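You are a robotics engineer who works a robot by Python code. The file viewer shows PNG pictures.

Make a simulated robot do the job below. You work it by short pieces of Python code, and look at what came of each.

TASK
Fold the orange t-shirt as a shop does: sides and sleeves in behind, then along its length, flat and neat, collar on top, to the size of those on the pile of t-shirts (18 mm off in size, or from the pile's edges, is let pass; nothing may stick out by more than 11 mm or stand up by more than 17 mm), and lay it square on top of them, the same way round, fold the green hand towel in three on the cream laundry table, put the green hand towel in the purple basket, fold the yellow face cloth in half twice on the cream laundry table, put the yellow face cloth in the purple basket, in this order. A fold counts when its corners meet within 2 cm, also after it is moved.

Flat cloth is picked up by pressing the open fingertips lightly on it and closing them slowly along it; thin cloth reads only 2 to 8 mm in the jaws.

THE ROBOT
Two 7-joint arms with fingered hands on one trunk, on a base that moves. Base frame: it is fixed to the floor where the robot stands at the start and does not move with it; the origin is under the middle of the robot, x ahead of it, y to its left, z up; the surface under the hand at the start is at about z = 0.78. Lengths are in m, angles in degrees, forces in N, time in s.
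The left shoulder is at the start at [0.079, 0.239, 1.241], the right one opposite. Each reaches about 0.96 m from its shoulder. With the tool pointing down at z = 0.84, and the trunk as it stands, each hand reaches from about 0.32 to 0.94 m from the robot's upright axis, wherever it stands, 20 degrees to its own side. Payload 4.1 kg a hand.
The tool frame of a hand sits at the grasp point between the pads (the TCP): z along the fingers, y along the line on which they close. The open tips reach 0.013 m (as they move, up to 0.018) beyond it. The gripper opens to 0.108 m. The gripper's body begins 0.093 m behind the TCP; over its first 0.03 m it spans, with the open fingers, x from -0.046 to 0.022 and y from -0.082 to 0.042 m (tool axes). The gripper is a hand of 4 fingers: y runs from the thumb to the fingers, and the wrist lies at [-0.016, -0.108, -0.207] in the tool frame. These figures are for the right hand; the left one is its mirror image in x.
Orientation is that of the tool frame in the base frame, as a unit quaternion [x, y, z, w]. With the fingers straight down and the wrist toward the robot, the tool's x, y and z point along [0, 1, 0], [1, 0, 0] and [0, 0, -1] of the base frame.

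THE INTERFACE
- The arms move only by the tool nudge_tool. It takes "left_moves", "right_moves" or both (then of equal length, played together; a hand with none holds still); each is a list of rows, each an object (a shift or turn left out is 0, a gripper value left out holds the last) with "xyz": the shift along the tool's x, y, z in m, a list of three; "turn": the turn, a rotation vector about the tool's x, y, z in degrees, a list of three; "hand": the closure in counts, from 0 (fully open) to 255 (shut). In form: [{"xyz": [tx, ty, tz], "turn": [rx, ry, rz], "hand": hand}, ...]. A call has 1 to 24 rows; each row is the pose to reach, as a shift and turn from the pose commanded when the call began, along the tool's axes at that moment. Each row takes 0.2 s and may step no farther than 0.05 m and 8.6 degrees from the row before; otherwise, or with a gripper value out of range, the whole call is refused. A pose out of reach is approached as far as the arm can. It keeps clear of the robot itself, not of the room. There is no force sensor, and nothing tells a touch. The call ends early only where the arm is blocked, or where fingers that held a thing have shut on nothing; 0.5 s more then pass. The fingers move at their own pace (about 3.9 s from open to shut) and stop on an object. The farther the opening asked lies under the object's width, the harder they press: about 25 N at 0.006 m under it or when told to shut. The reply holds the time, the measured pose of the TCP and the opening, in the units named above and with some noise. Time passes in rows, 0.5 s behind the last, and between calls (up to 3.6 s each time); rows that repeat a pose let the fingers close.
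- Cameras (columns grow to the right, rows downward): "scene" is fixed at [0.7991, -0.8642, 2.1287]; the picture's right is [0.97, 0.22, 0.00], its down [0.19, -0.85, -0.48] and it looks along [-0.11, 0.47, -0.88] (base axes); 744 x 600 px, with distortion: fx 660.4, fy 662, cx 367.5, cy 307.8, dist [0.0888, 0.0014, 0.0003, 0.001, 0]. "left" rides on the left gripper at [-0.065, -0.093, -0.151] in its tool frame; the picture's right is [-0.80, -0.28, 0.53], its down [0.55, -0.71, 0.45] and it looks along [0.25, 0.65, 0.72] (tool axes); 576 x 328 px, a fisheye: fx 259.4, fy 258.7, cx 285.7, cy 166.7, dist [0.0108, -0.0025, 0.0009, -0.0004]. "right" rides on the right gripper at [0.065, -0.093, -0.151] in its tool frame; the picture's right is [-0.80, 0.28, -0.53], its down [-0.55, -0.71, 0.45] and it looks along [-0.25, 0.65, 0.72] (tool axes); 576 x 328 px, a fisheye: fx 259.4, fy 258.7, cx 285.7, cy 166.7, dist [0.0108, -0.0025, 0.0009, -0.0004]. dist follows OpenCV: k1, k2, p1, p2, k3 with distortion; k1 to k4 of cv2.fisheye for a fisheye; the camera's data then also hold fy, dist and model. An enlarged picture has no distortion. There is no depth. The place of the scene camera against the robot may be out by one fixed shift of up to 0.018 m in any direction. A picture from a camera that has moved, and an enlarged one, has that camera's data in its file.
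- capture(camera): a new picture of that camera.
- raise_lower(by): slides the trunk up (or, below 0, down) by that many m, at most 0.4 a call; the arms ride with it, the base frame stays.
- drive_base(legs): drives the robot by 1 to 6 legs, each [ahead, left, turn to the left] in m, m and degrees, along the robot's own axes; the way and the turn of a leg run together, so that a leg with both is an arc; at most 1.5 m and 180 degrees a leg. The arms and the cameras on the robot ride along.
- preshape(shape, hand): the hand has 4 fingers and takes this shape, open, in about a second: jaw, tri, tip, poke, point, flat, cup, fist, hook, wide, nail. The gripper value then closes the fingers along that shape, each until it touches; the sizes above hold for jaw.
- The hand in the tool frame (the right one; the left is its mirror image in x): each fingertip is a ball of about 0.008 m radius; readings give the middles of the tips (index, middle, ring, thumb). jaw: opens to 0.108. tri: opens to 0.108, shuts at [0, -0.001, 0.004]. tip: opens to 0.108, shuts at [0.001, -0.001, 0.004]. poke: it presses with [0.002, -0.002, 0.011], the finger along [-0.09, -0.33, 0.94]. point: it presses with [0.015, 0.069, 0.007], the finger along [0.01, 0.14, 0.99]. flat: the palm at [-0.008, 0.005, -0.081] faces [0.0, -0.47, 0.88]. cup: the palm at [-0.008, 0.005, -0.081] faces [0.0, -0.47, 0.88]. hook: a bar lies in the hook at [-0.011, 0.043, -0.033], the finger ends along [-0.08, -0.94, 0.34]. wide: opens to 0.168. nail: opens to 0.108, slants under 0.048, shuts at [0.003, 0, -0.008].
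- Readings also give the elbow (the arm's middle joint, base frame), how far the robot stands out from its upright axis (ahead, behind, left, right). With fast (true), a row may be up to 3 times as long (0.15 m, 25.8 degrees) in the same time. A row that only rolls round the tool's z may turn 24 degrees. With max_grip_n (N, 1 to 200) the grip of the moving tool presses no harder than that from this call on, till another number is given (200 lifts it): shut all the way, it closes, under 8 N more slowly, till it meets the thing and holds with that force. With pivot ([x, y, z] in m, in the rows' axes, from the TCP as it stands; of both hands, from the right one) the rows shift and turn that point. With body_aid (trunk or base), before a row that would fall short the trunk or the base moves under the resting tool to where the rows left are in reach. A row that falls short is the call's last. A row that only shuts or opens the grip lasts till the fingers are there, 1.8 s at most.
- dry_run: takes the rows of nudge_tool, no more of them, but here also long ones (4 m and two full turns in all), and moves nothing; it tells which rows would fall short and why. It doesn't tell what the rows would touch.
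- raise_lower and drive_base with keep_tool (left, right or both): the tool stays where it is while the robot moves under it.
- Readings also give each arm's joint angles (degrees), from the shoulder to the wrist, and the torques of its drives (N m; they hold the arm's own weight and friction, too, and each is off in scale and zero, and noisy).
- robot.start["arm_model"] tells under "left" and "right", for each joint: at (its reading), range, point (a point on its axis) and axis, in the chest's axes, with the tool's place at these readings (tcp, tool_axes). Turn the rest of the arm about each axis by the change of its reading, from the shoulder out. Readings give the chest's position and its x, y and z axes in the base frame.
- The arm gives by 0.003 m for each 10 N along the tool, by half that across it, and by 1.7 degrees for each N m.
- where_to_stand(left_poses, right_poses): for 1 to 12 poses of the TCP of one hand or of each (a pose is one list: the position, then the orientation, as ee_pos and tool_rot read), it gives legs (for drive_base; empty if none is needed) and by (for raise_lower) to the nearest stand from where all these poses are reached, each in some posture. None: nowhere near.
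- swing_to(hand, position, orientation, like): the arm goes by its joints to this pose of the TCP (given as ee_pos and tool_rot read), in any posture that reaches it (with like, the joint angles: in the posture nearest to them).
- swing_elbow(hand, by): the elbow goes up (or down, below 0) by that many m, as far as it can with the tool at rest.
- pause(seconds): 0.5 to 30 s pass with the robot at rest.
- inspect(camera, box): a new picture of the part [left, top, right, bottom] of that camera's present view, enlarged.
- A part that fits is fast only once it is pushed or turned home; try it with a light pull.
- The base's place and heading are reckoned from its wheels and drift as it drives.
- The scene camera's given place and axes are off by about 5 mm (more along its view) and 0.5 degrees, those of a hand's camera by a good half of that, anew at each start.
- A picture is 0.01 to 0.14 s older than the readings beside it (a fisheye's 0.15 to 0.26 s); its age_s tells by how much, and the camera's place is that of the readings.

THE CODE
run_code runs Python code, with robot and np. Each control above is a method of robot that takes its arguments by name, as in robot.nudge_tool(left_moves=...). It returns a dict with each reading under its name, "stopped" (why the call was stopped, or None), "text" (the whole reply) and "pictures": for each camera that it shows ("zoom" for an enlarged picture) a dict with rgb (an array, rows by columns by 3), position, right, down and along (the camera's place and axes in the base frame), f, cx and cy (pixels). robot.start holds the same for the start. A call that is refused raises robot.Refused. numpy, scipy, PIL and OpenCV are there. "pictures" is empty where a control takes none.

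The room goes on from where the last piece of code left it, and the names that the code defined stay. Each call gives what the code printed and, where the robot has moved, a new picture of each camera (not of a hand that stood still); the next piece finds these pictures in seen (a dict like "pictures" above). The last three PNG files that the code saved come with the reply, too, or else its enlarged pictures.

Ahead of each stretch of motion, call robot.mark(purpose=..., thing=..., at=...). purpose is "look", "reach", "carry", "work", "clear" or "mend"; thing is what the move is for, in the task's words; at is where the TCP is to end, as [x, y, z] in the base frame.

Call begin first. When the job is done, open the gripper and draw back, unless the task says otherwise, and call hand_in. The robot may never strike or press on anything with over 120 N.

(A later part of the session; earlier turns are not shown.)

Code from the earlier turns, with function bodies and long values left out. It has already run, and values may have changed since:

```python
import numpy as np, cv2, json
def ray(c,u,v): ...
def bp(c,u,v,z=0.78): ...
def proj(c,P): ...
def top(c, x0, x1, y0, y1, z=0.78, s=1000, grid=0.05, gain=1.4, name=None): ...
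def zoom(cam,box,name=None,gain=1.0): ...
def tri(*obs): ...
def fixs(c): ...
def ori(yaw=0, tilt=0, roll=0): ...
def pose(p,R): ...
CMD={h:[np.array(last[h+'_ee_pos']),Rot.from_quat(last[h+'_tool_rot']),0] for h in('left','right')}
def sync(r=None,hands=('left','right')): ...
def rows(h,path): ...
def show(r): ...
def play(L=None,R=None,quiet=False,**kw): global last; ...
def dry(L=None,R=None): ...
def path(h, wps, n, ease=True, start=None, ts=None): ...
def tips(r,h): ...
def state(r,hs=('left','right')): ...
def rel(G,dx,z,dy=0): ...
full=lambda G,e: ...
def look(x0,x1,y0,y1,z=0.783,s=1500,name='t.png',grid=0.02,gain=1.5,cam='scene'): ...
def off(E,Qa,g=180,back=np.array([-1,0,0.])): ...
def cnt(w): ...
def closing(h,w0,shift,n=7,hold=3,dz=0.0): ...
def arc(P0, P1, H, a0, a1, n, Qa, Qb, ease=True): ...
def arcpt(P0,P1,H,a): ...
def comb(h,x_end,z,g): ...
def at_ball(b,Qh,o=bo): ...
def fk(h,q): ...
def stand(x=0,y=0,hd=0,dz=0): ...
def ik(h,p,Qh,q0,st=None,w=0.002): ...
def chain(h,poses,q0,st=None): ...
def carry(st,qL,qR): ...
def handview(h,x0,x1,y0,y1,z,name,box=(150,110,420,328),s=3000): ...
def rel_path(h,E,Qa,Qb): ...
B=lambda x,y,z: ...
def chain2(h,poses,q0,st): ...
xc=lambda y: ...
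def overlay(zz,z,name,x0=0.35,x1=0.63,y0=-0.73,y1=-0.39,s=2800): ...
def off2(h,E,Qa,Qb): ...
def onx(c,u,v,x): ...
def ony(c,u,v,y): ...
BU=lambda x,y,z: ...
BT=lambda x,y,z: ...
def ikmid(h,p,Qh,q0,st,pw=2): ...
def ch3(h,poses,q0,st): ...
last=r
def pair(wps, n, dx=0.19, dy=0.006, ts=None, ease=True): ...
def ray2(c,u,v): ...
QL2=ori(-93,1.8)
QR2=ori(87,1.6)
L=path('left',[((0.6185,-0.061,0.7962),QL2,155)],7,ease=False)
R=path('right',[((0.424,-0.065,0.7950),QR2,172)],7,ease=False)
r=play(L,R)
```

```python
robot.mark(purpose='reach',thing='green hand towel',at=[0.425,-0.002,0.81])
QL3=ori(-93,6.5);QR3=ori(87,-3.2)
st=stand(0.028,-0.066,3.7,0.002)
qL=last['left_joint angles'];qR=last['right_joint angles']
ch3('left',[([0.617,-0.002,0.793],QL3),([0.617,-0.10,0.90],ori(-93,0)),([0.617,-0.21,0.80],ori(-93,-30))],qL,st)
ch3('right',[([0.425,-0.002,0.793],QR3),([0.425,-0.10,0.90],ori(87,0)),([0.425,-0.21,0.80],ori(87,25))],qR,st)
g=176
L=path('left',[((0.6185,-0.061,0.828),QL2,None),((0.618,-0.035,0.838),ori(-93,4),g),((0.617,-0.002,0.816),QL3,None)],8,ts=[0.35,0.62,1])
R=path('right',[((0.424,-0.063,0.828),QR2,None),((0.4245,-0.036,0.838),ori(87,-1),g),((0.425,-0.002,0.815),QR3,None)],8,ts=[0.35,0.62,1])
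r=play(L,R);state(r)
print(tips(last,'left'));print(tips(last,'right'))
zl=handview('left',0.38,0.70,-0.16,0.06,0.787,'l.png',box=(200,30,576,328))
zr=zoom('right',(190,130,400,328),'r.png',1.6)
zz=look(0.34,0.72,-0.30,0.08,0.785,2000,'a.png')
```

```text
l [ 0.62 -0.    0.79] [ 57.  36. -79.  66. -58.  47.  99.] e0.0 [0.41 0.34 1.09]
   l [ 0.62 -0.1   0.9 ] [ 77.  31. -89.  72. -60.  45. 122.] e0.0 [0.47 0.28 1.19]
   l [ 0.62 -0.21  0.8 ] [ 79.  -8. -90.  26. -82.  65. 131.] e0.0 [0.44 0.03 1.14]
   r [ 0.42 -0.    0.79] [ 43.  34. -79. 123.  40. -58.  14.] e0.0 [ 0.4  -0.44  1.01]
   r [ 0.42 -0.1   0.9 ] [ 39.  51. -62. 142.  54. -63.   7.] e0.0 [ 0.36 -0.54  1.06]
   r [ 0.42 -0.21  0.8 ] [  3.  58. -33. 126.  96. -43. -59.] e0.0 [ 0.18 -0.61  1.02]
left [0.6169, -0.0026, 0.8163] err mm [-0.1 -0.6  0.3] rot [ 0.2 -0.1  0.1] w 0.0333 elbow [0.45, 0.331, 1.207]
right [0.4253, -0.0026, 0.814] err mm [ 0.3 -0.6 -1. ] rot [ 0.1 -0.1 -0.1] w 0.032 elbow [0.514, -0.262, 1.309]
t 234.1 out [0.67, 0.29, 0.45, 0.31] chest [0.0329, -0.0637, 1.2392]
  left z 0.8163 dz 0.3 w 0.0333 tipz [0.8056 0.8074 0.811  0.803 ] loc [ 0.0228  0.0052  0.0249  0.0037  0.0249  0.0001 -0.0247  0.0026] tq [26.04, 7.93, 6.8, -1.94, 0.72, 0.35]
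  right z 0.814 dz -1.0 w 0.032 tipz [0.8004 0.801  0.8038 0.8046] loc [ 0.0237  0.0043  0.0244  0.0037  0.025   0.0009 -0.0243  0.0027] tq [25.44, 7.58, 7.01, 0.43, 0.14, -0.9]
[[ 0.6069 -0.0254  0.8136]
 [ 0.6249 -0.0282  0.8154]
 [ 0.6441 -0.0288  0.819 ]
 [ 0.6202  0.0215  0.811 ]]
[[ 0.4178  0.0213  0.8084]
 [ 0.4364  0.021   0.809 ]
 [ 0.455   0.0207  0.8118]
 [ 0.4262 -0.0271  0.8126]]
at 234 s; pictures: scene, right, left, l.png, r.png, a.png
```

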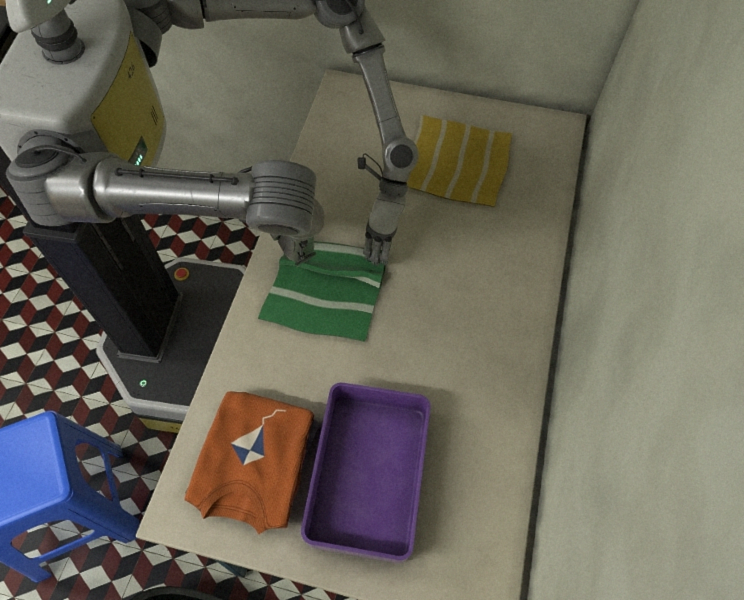

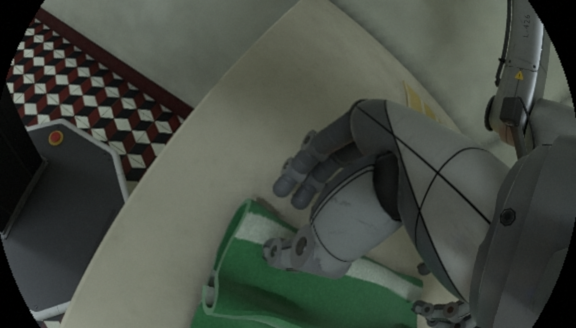

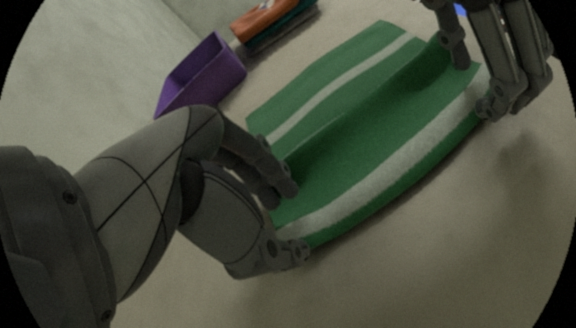

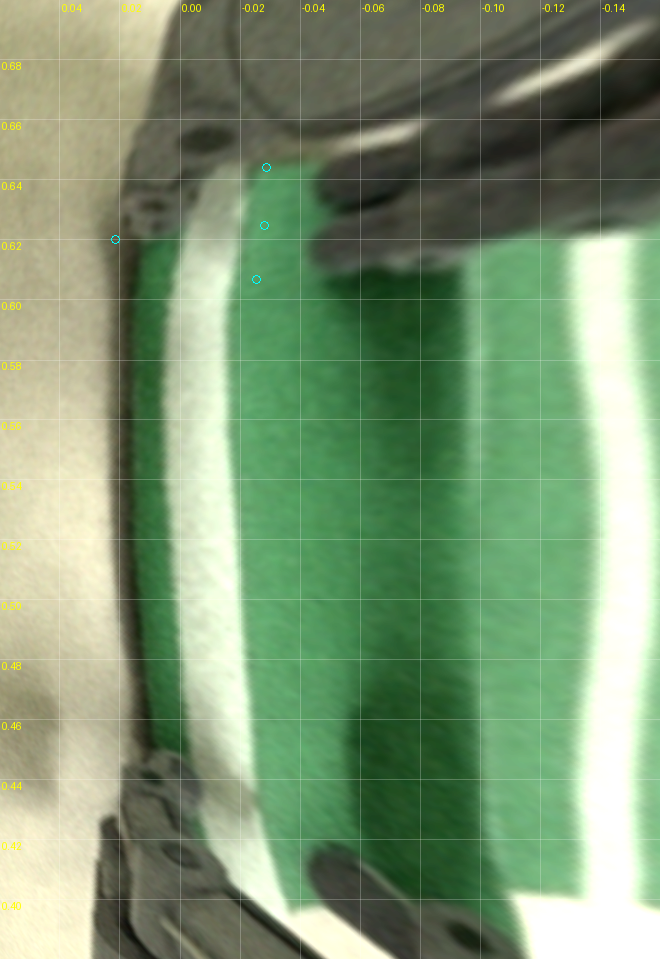

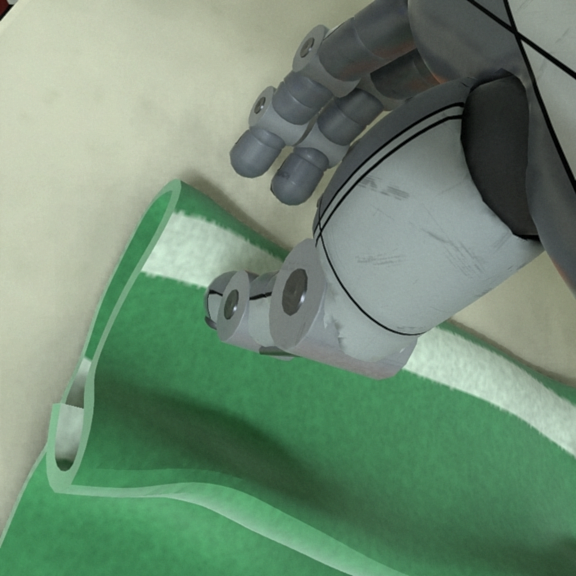

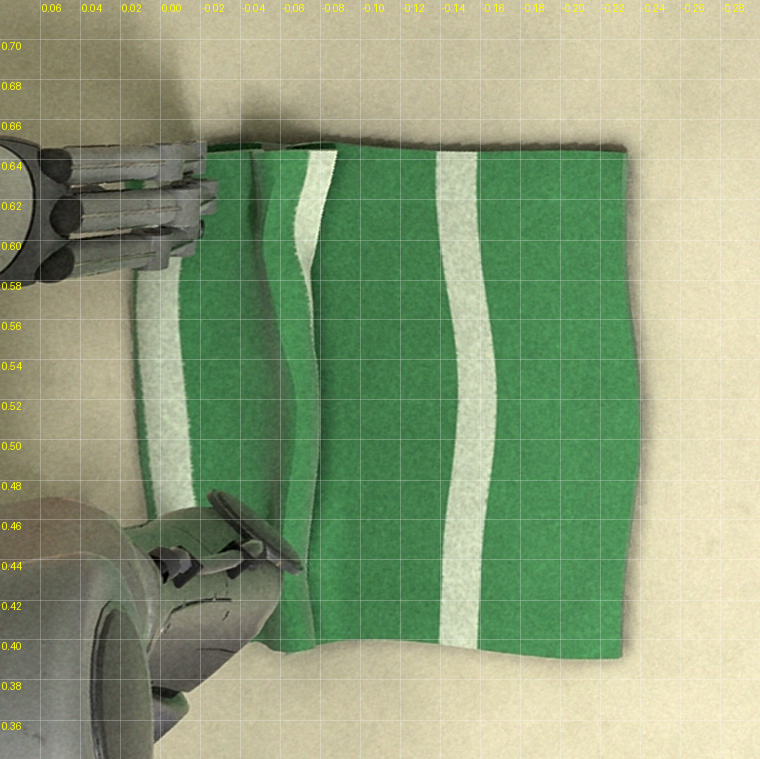

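```python
robot.mark(purpose='reach',thing='green hand towel',at=[0.425,-0.002,0.7925])
PL=np.array([0.617,0.002,0.7930]);PR=np.array([0.425,-0.002,0.7925])
L=path('left',[(PL,QL3,None)],3);R=path('right',[(PR,QR3,None)],3)
r=play(L,R,quiet=True);state(r)
r=play([(PL,QL3,255)]*3,[(PR,QR3,255)]*3,max_grip_n=14);state(r)
zl=zoom('left',(150,110,420,328),'l.png',1.8)
zr=zoom('right',(190,130,400,328),'r.png',1.6)
zs=zoom('scene',(260,225,400,345),'s.png',1.6)
```

```text
left z 0.796 dz 3.0 w 0.0339 tipz [0.7858 0.7872 0.7908 0.7826] loc [ 0.0261  0.0052  0.0249  0.0037  0.0249  0.0001 -0.0247  0.0026] tq [22.64, 7.86, 5.29, -2.45, 0.3, -0.01]
  right z 0.7951 dz 2.6 w 0.033 tipz [0.7814 0.782  0.7849 0.7858] loc [ 0.0237  0.0043  0.0244  0.0037  0.025   0.0009 -0.0243  0.0027] tq [21.87, 5.15, 3.73, 0.11, 0.25, -0.23]
left [0.617, -0.0002, 0.7974] err mm [ 0.  -2.2  4.4] rot [-0.2 -0.1  0. ] w 0.0003 elbow [0.448, 0.329, 1.188]
right [0.4256, -0.0025, 0.7952] err mm [ 0.6 -0.5  2.7] rot [-0.2 -0.3  0. ] w 0.0006 elbow [0.516, -0.261, 1.29]
t 237.9 out [0.67, 0.29, 0.45, 0.31] chest [0.0312, -0.064, 1.2393]
  left z 0.7974 dz 4.4 w 0.0003 tipz [0.7852 0.7867 0.79   0.7853] loc [ 0.0087  0.0052  0.0098  0.0039  0.0017 -0.0004 -0.0104  0.0029] tq [21.73, 8.34, 3.88, -3.49, 0.03, -0.42]
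  right z 0.7952 dz 2.7 w 0.0006 tipz [0.7835 0.7833 0.7878 0.7853] loc [-0.0012  0.0037  0.0011  0.0039  0.0013 -0.0005 -0.0186  0.003 ] tq [22.09, 4.87, 4.62, 0.51, 0.26, -0.27]
at 238 s; pictures: scene, right, left, l.png, r.png, s.png
```

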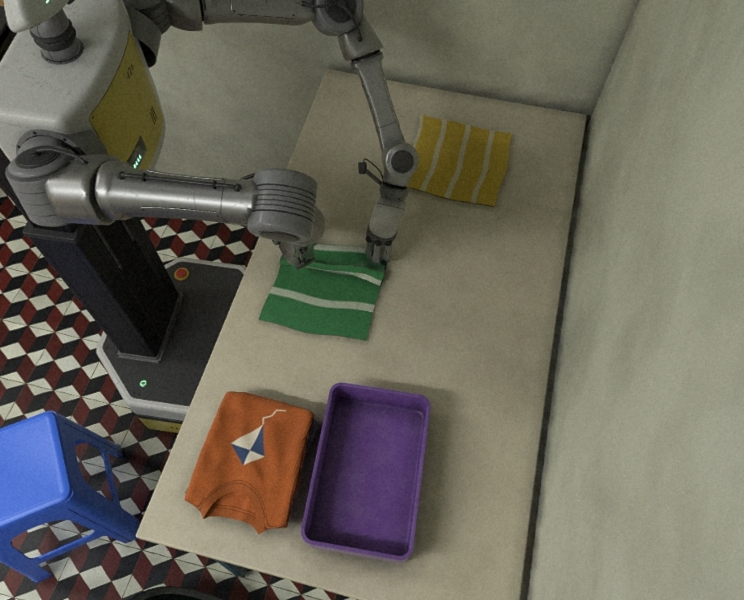

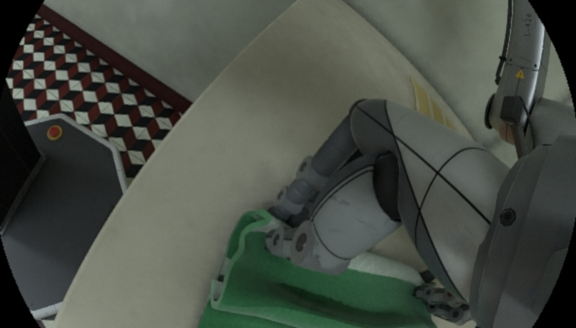

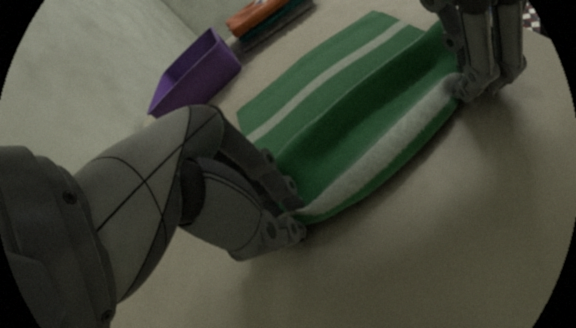

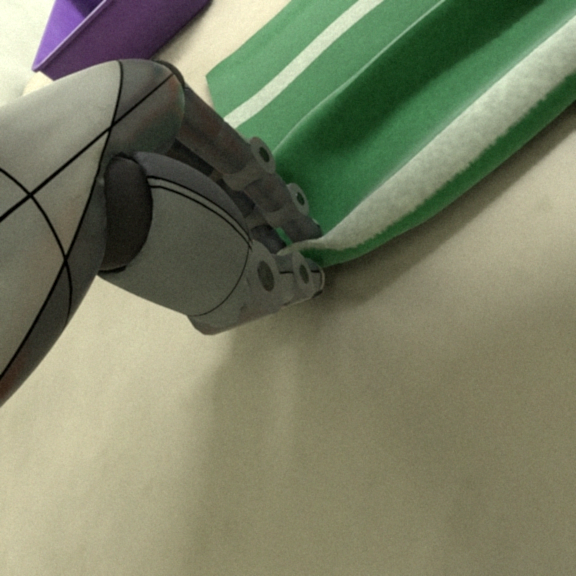

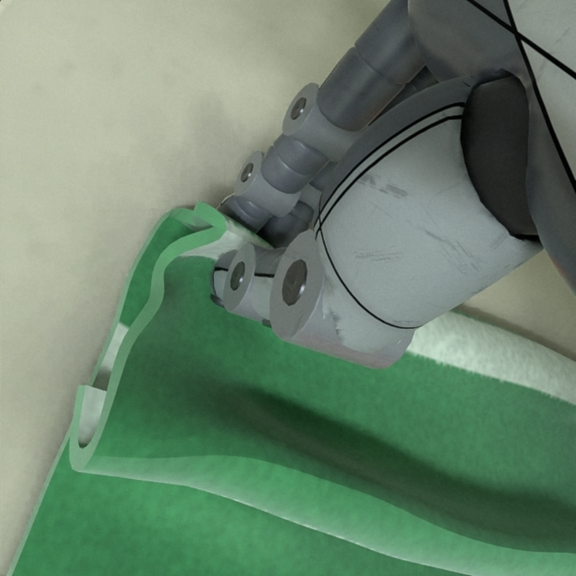

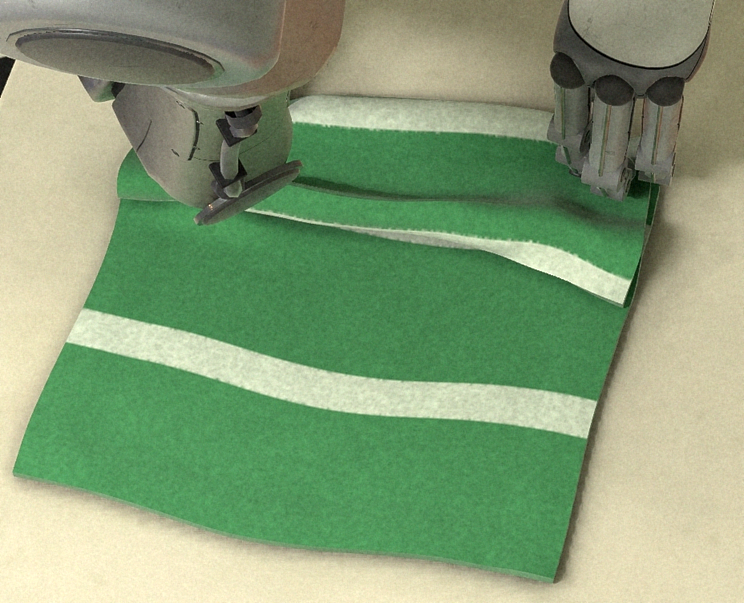

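```python
robot.mark(purpose='work',thing='green hand towel',at=[0.425,-0.10,0.905])
CMD['left'][0][1]=0.001
L=path('left',[((0.618,-0.008,0.825),ori(-93,4),None),((0.619,-0.098,0.915),ori(-93,0),None)],9,ts=[0.3,1])
R=path('right',[((0.425,-0.008,0.825),ori(87,-2),None),((0.424,-0.092,0.915),ori(87,0),None)],9,ts=[0.3,1])
r=play(L,R);state(r)
zl=zoom('left',(150,20,576,328),'l.png',1.8)
zr=zoom('right',(130,110,400,328),'r.png',1.6)
zs=zoom('scene',(240,205,410,355),'s.png',1.6)
```

```text
left [0.6186, -0.0976, 0.915] err mm [-0.4  0.4  0. ] rot [0.  0.2 0.3] w 0.0 elbow [0.478, 0.243, 1.311]
right [0.4237, -0.0922, 0.9145] err mm [-0.3 -0.2 -0.5] rot [-0.  -0.2  0. ] w 0.0 elbow [0.481, -0.399, 1.387]
t 240.9 out [0.68, 0.29, 0.36, 0.44] chest [0.033, -0.0644, 1.2405]
  left z 0.915 dz 0.0 w 0.0 tipz [0.9016 0.9022 0.9071 0.9028] loc [ 0.007   0.0054  0.01    0.0048  0.0012 -0.0002 -0.0106  0.0042] tq [26.33, 9.46, 7.2, -4.26, 0.82, -0.13]
  right z 0.9145 dz -0.5 w 0.0 tipz [0.9028 0.9024 0.9071 0.9038] loc [-0.0012  0.0037  0.0005  0.0041  0.0013 -0.0005 -0.0176  0.0027] tq [23.38, 4.18, 6.85, 1.55, 0.33, -0.54]
at 242 s; pictures: scene, right, left, l.png, r.png, s.png
```

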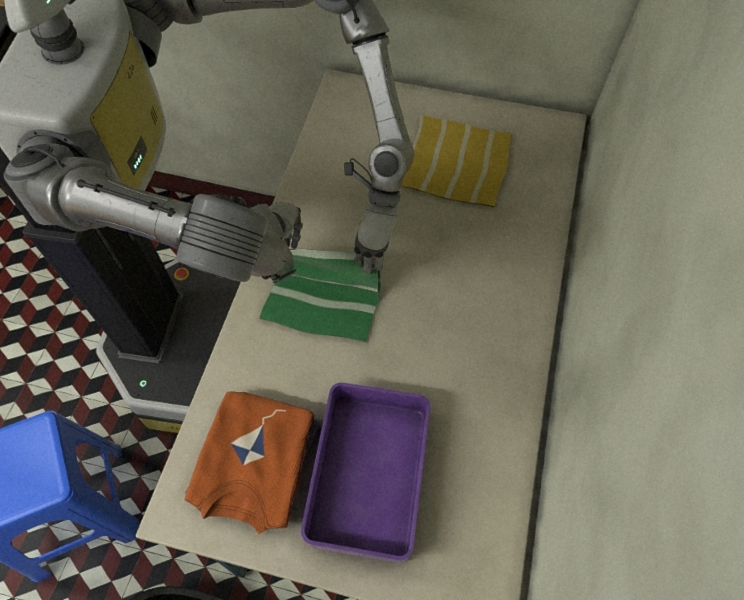

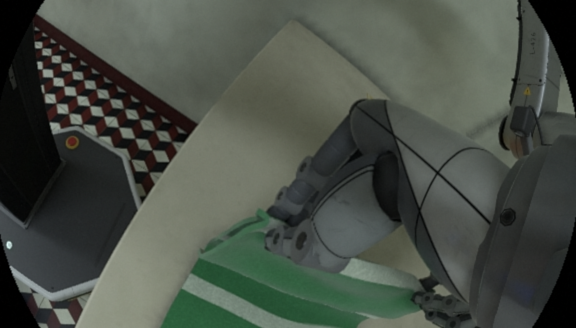

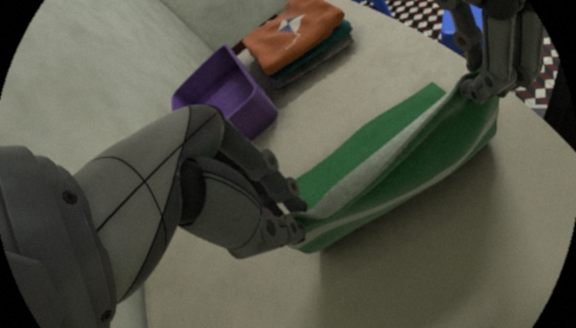

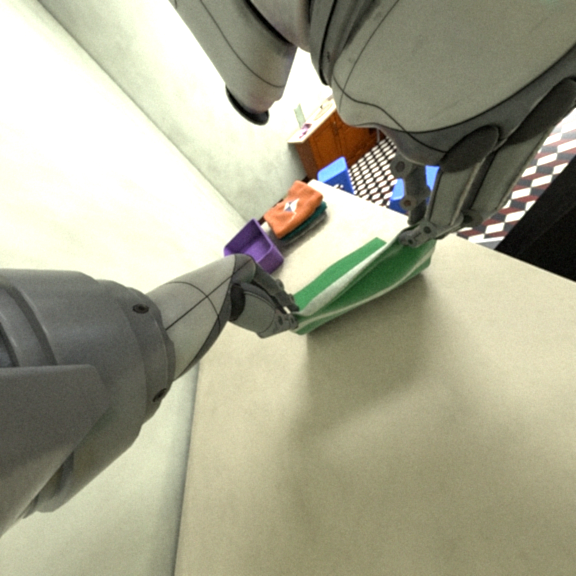

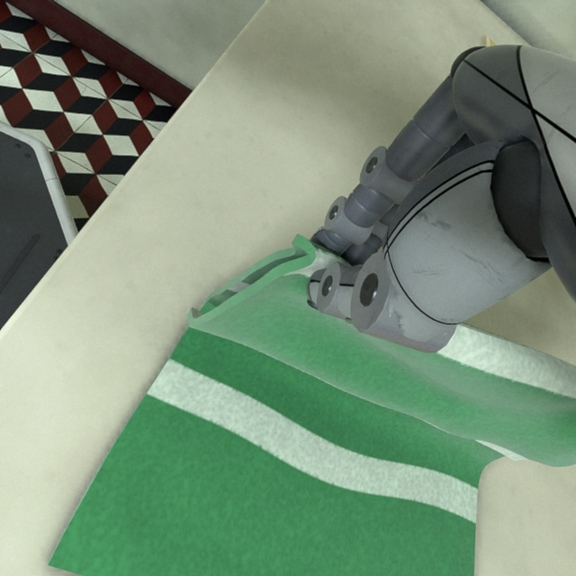

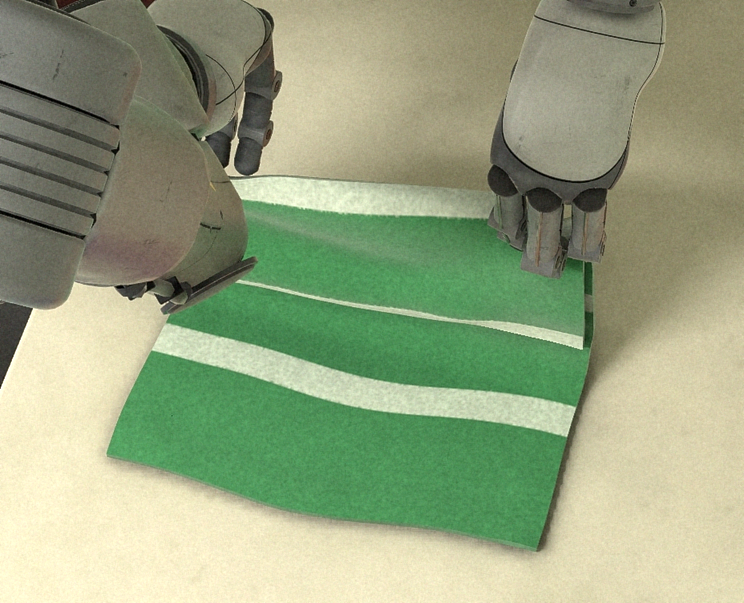

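```python
zr=zoom('right',(195,195,295,275),'r.png',1.8)
zs=zoom('scene',(345,245,395,310),'s.png',1.8)
zl=zoom('left',(420,55,520,170),'l.png',2.4)
print(tips(last,'left'));print(tips(last,'right'))
```

```text
[[ 0.6076 -0.1041  0.9096]
 [ 0.6281 -0.1081  0.9102]
 [ 0.6472 -0.1002  0.9151]
 [ 0.6194 -0.087   0.9108]]
[[ 0.4178 -0.0931  0.9108]
 [ 0.4331 -0.0922  0.9104]
 [ 0.4518 -0.0924  0.9151]
 [ 0.4229 -0.1098  0.9118]]
at 242 s; pictures: r.png, s.png, l.png
```

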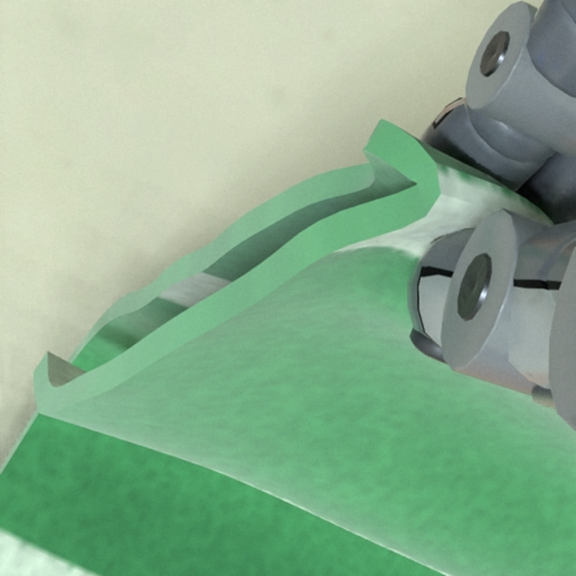

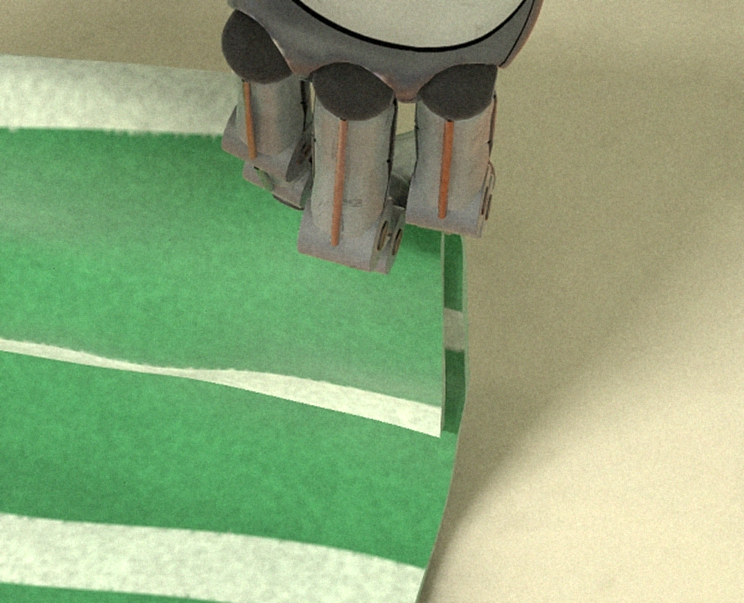

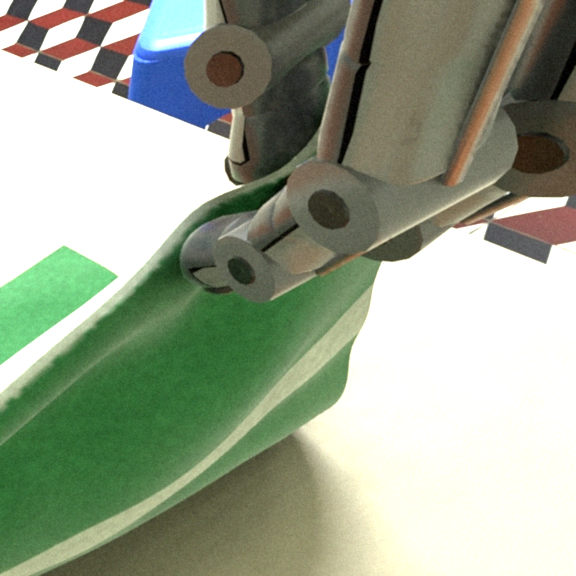

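```python
for nm,(u,v) in dict(apex=(432,185),kink=(378,135),st3=(190,288),hook=(42,405),corner=(47,358)).items():
    print(nm,[np.round(bp(zr,u,v,z),3).tolist() for z in ((0.93,0.92,0.91,0.90) if nm in('apex','kink') else (0.85,0.835,0.82,0.805))])
zsf=fixs(zs)
for nm,(u,v) in dict(Afar=(441,436),Astripe_top=(441,408),st3=(455,330),st4=(412,598)).items():
    print(nm,[np.round(bp(zsf,u,v,z),3).tolist() for z in (0.85,0.835,0.82,0.805,0.785)])
zr2=zoom('right',(300,255,420,328),'r.png',1.8)
zs2=zoom('scene',(270,235,390,335),'s.png',1.8)
```

```text
apex [[0.407, -0.109, 0.93], [0.411, -0.103, 0.92], [0.415, -0.098, 0.91], [0.419, -0.092, 0.9]]
kink [[0.399, -0.106, 0.93], [0.402, -0.101, 0.92], [0.405, -0.095, 0.91], [0.409, -0.089, 0.9]]
st3 [[0.404, -0.102, 0.85], [0.408, -0.097, 0.835], [0.411, -0.091, 0.82], [0.415, -0.085, 0.805]]
hook [[0.391, -0.127, 0.85], [0.393, -0.124, 0.835], [0.396, -0.12, 0.82], [0.399, -0.116, 0.805]]
corner [[0.388, -0.121, 0.85], [0.391, -0.117, 0.835], [0.393, -0.113, 0.82], [0.396, -0.108, 0.805]]
Afar [[0.651, -0.138, 0.85], [0.65, -0.129, 0.835], [0.648, -0.121, 0.82], [0.646, -0.112, 0.805], [0.644, -0.101, 0.785]]
Astripe_top [[0.65, -0.13, 0.85], [0.648, -0.122, 0.835], [0.646, -0.113, 0.82], [0.645, -0.104, 0.805], [0.642, -0.093, 0.785]]
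st3 [[0.648, -0.108, 0.85], [0.646, -0.099, 0.835], [0.645, -0.09, 0.82], [0.643, -0.081, 0.805], [0.641, -0.069, 0.785]]
st4 [[0.654, -0.183, 0.85], [0.653, -0.175, 0.835], [0.651, -0.167, 0.82], [0.649, -0.159, 0.805], [0.647, -0.148, 0.785]]
at 242 s; pictures: r.png, s.png
```

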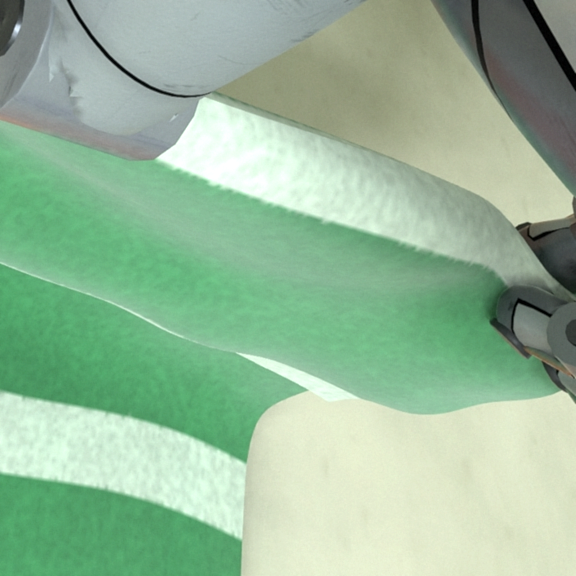

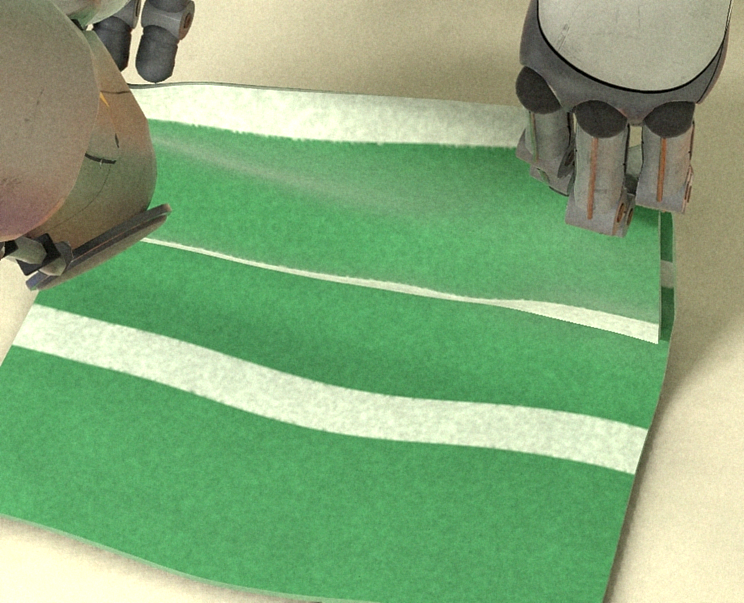

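```python
print([np.round(bp(fixs(zs2),u,v,0.785),3).tolist() for u,v in [(25,327),(350,413),(640,452)]])
oL=np.array([0,0,0.004]);oR=np.array([0,-0.009,0.0035])
def rollarc(h,E,x0,x1,lean1,n=11):
    out=[]
    for i in range(n+1):
        u=i/n;u=0.6*u+0.4*(3*u*u-2*u**3);ph=np.radians(96-(96-9)*u);Rr=0.096-0.004*np.sin(np.pi*u)-0.003*u
        a=lean1*u;Q=ori(-93,a) if h=='left' else ori(87,-a)
        C=np.array([x0+(x1-x0)*u,E-Rr*np.cos(ph),0.786+Rr*np.sin(ph)])
        out.append((at_ball(C,Q,oL if h=='left' else oR),Q,None))
    return out
AL=rollarc('left',-0.103,0.619,0.616,-25);AR=rollarc('right',-0.104,0.424,0.420,-22)
L=path('left',[AL[0]],3)+AL[1:];R=path('right',[AR[0]],3)+AR[1:]
print(L[2][0],R[2][0],L[-1][0],R[-1][0])
d=dry(L,R);print(d if isinstance(d,str) else (d or {}).get('text'))
```

```text
[[0.402, -0.148, 0.785], [0.535, -0.157, 0.785], [0.648, -0.149, 0.785]]
[ 0.619  -0.093   0.8855] [ 0.4245 -0.085   0.885 ] [ 0.6159 -0.1965  0.8042] [ 0.4204 -0.1888  0.8072]
every row is in reach
every row is in reach
left fingertips at the last pose, as now bent (base frame): [[0.606, -0.2, 0.797], [0.626, -0.204, 0.796], [0.644, -0.198, 0.804], [0.616, -0.185, 0.805]]
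right fingertips at the last pose, as now bent (base frame): [[0.414, -0.187, 0.803], [0.429, -0.187, 0.803], [0.448, -0.191, 0.807], [0.419, -0.205, 0.797]]
at 242 s; pictures: scene
```

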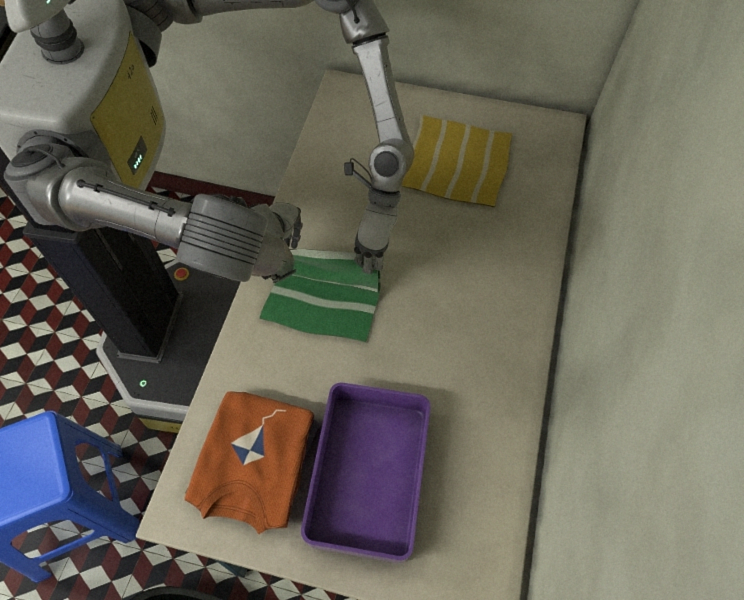

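```python
robot.mark(purpose='work',thing='green hand towel',at=[0.42,-0.189,0.807])
r=play(L[:5],R[:5])
zr=zoom('right',(170,170,330,300),'r.png',1.8)
zs=zoom('scene',(270,235,400,345),'s.png',1.8)
```

```text
left [0.6191, -0.113, 0.8835] err mm [0.5 0.9 0.3] rot [-0.1 -0.2  0. ] w 0.0 elbow [0.484, 0.208, 1.299]
right [0.424, -0.1064, 0.8821] err mm [ 0.1 -0.5 -1.1] rot [-0.1 -0.2  0.2] w 0.0 elbow [0.48, -0.44, 1.336]
t 243.3 out [0.68, 0.29, 0.32, 0.48] chest [0.0331, -0.0643, 1.2405]
at 244 s; pictures: scene, right, left, r.png, s.png
```

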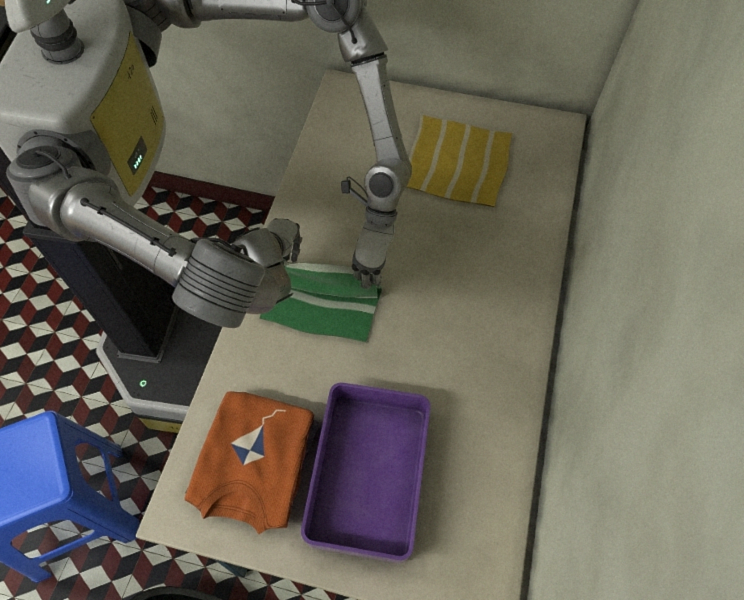

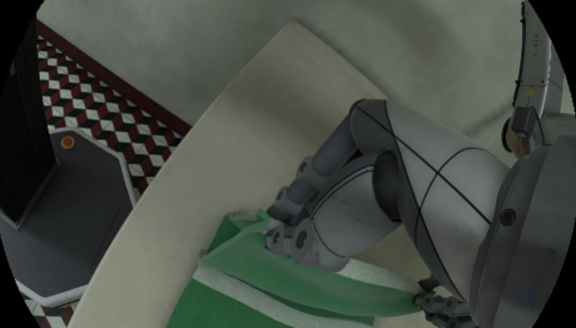

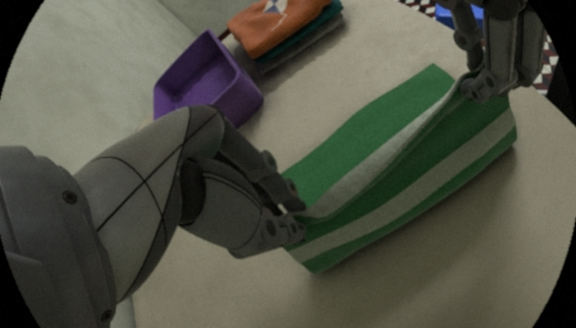

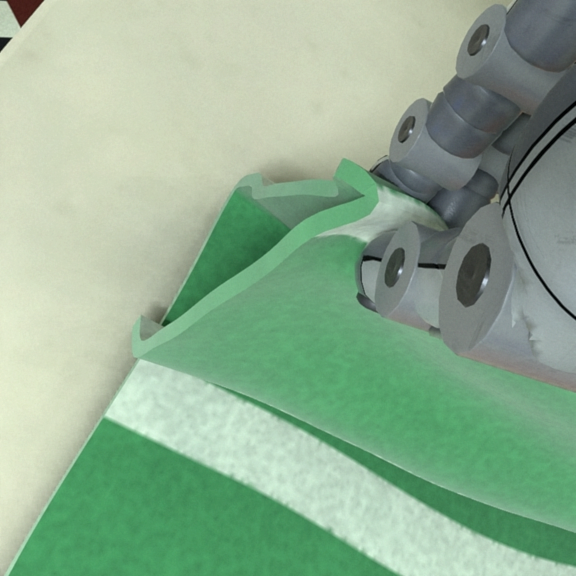

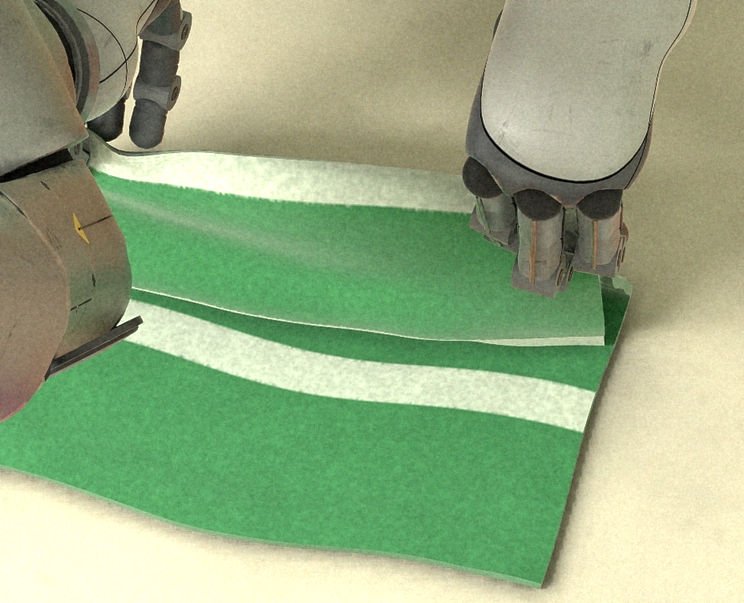

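```python
zsf=fixs(zs)
print('far corner',[np.round(bp(zsf,604,345,z),3).tolist() for z in (0.785,0.79,0.795)],'stripe far',np.round(bp(zsf,597,392,0.785),3),np.round(bp(zsf,584,431,0.785),3),'Bfar',np.round(bp(zsf,543,586,0.785),3))
print('near corner',[np.round(bp(zr,141,316,z),3).tolist() for z in (0.785,0.79,0.795)],'hook',[np.round(bp(zr,135,355,z),3).tolist() for z in (0.79,0.80)],'stripe',np.round(bp(zr,140,360,0.785),3),np.round(bp(zr,106,418,0.785),3),'crest2',np.round(bp(zr,238,185,0.787),3))
zr=zoom('right',(185,225,245,285),'r.png',1.8)
zs=zoom('scene',(355,270,395,305),'s.png',1.8)
```

```text
far corner [[0.647, -0.116, 0.785], [0.648, -0.119, 0.79], [0.648, -0.122, 0.795]] stripe far [ 0.649 -0.14   0.785] [ 0.648 -0.159  0.785] Bfar [ 0.647 -0.233  0.785]
near corner [[0.395, -0.123, 0.785], [0.394, -0.124, 0.79], [0.394, -0.126, 0.795]] hook [[0.398, -0.134, 0.79], [0.396, -0.137, 0.8]] stripe [ 0.4   -0.134  0.785] [ 0.399 -0.15   0.785] crest2 [ 0.405 -0.072  0.787]
at 244 s; pictures: r.png, s.png
```

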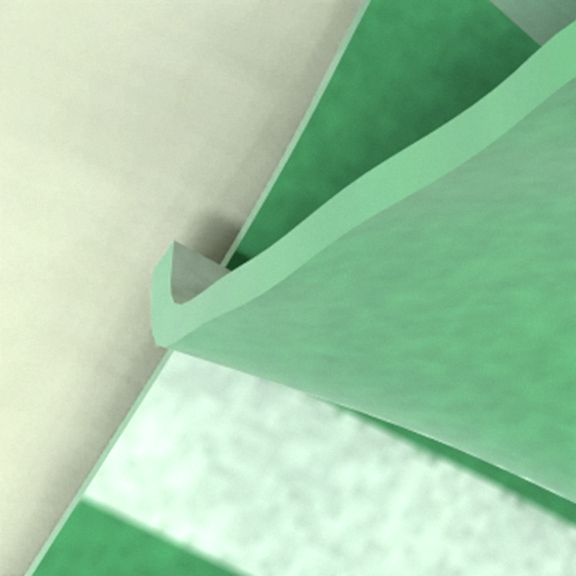

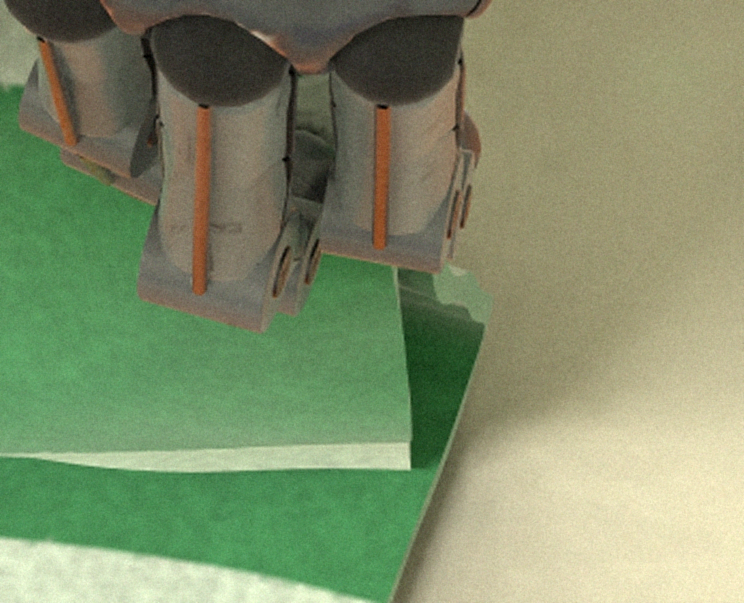

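```python
robot.mark(purpose='mend',thing='green hand towel',at=[0.426,-0.088,0.870])
def rollarc(h,E,x0,x1,lean0,lean1,ph0,R0_,R1,n=10):
    out=[]
    for i in range(n+1):
        u=i/n;u=0.6*u+0.4*(3*u*u-2*u**3);ph=np.radians(ph0-(ph0-9)*u);Rr=R0_+(R1-R0_)*u**2
        a=lean0+(lean1-lean0)*u;Q=ori(-93,a) if h=='left' else ori(87,-a)
        C=np.array([x0+(x1-x0)*u,E-Rr*np.cos(ph),0.786+Rr*np.sin(ph)])
        out.append((at_ball(C,Q,oL if h=='left' else oR),Q,None))
    return out
AL=rollarc('left',-0.109,0.620,0.616,-2,-25,94,0.085,0.092);AR=rollarc('right',-0.103,0.427,0.421,-2,-22,97,0.081,0.092)
L=path('left',[((0.620,-0.105,0.889),AL[0][1],None),(AL[0][0]+[0,0,0.010],AL[0][1],None),AL[0]],6,ts=[0.3,0.6,1],ease=False)
R=path('right',[((0.426,-0.092,0.890),AR[0][1],None),(AR[0][0]+[0,0,0.013],AR[0][1],None),AR[0]],6,ts=[0.3,0.6,1],ease=False)
r=play(L+AL[1:3],R+AR[1:3])
zr=zoom('right',(170,170,330,300),'r.png',1.8)
zs=zoom('scene',(270,235,400,345),'s.png',1.8)
```

```text
left [0.6198, -0.1229, 0.8739] err mm [ 0.5  0.9 -0. ] rot [ 0.1  0.  -0.1] w 0.0 elbow [0.486, 0.186, 1.297]
right [0.4266, -0.1042, 0.87] err mm [ 0.1  0.4 -0.9] rot [-0.1  0.1  0.3] w 0.0 elbow [0.477, -0.457, 1.309]
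t 245.8 out [0.68, 0.29, 0.31, 0.5] chest [0.0333, -0.0645, 1.2394]
at 246 s; pictures: scene, right, left, r.png, s.png
```

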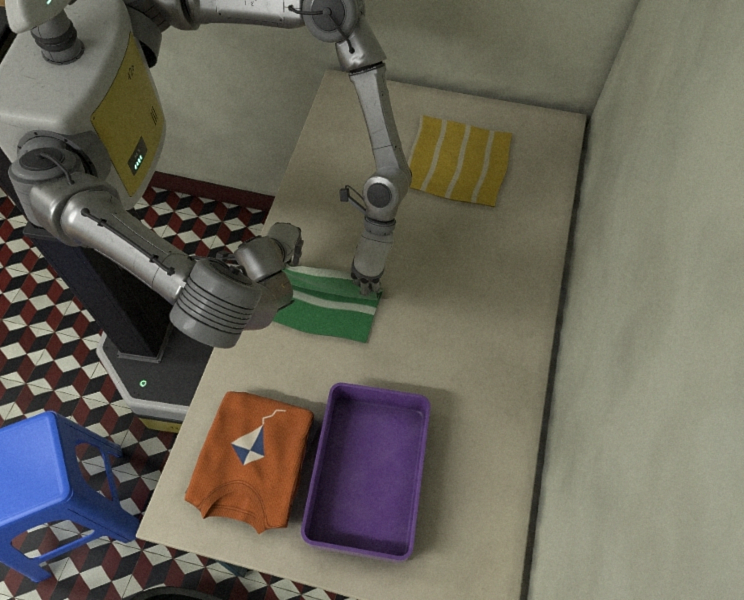

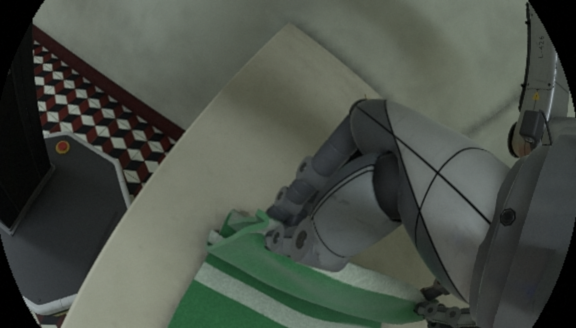

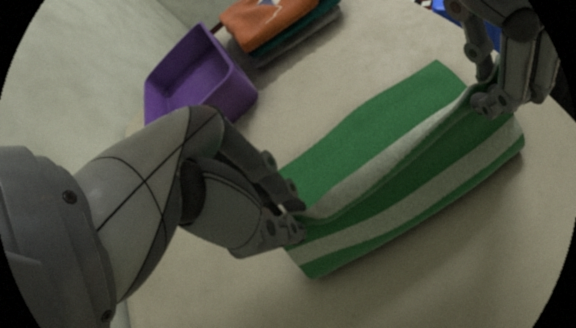

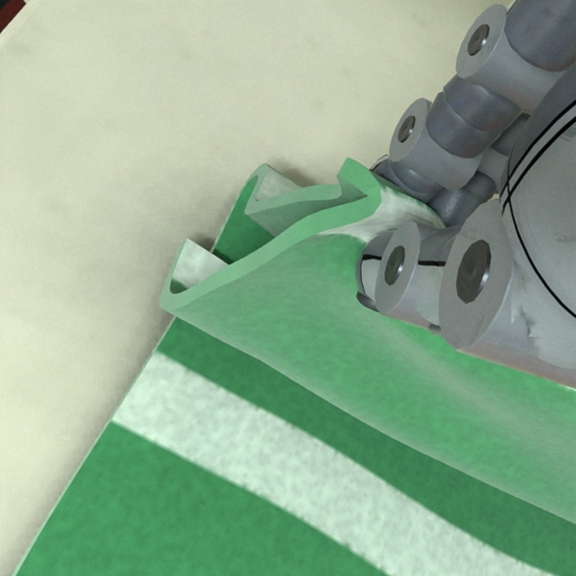

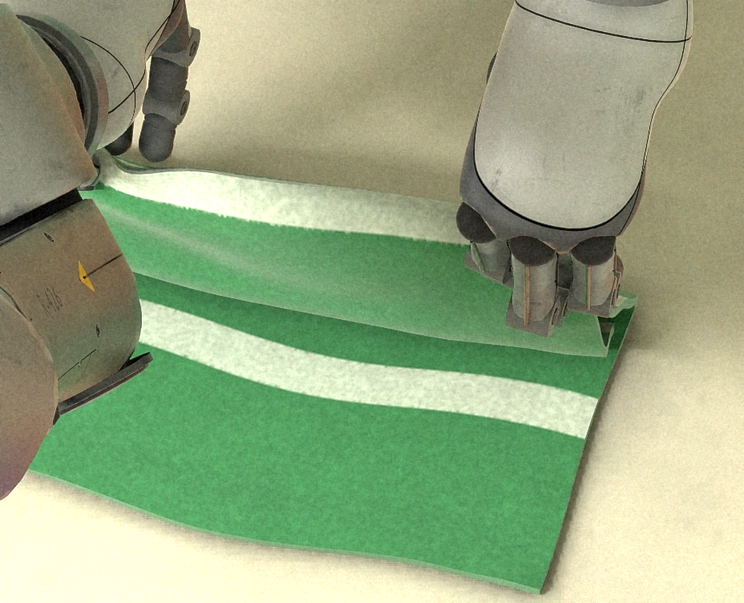

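```python
zsf=fixs(zs)
print('far corner',[np.round(bp(zsf,613,321,z),3).tolist() for z in (0.787,0.79)],'stripe far',np.round(bp(zsf,598,398,0.785),3),np.round(bp(zsf,585,437,0.785),3),'Bfar',np.round(bp(zsf,543,593,0.785),3))
print('near corner',[np.round(bp(zr,186,239,z),3).tolist() for z in (0.787,0.79)],'stripe',np.round(bp(zr,155,353,0.785),3),np.round(bp(zr,112,420,0.785),3),'crest2',np.round(bp(zr,258,170,0.79),3))
zs=zoom('scene',(355,270,395,305),'s.png',1.8)
```

```text
far corner [[0.649, -0.105, 0.787], [0.649, -0.107, 0.79]] stripe far [ 0.65  -0.142  0.785] [ 0.649 -0.162  0.785] Bfar [ 0.648 -0.237  0.785]
near corner [[0.397, -0.097, 0.787], [0.397, -0.098, 0.79]] stripe [ 0.403 -0.129  0.785] [ 0.4   -0.148  0.785] crest2 [ 0.409 -0.066  0.79 ]
at 246 s; pictures: s.png
```

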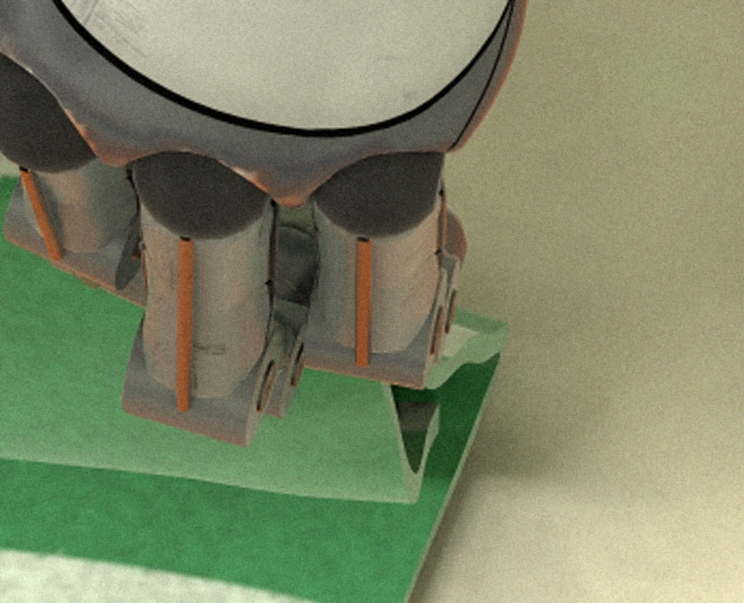

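```python
robot.mark(purpose='work',thing='green hand towel',at=[0.421,-0.186,0.807])
r=play(AL[3:],AR[3:]);state(r)
zr=zoom('right',(150,110,420,328),'r.png',1.8)
zl=handview('left',0.36,0.70,-0.27,-0.04,0.79,'l.png',box=(200,30,576,328))
zs=zoom('scene',(270,235,400,355),'s.png',1.8)
```

```text
left [0.6157, -0.2025, 0.8057] err mm [-0.2 -0.9  1.7] rot [-0.  -0.3  0.1] w 0.0 elbow [0.459, 0.034, 1.225]
right [0.4198, -0.1886, 0.8071] err mm [-1.6 -1.8  0.1] rot [ 0.  -0.1  0.1] w 0.0 elbow [0.262, -0.623, 1.096]
t 248.2 out [0.7, 0.29, 0.32, 0.65] chest [0.0309, -0.0674, 1.241]
  left z 0.8057 dz 1.7 w 0.0 tipz [0.7905 0.7898 0.7975 0.798 ] loc [ 0.0061  0.0051  0.0082  0.005   0.0012 -0.0002 -0.0107  0.0046] tq [23.57, 9.72, 2.02, -6.58, 0.37, -0.37]
  right z 0.8071 dz 0.1 w 0.0 tipz [0.7953 0.7949 0.8001 0.7898] loc [ 0.0014  0.0046  0.0006  0.0048  0.0013 -0.0005 -0.017   0.0031] tq [12.62, 12.68, 7.13, 3.98, 0.4, 0.14]
at 248 s; pictures: scene, right, left, r.png, l.png, s.png
```

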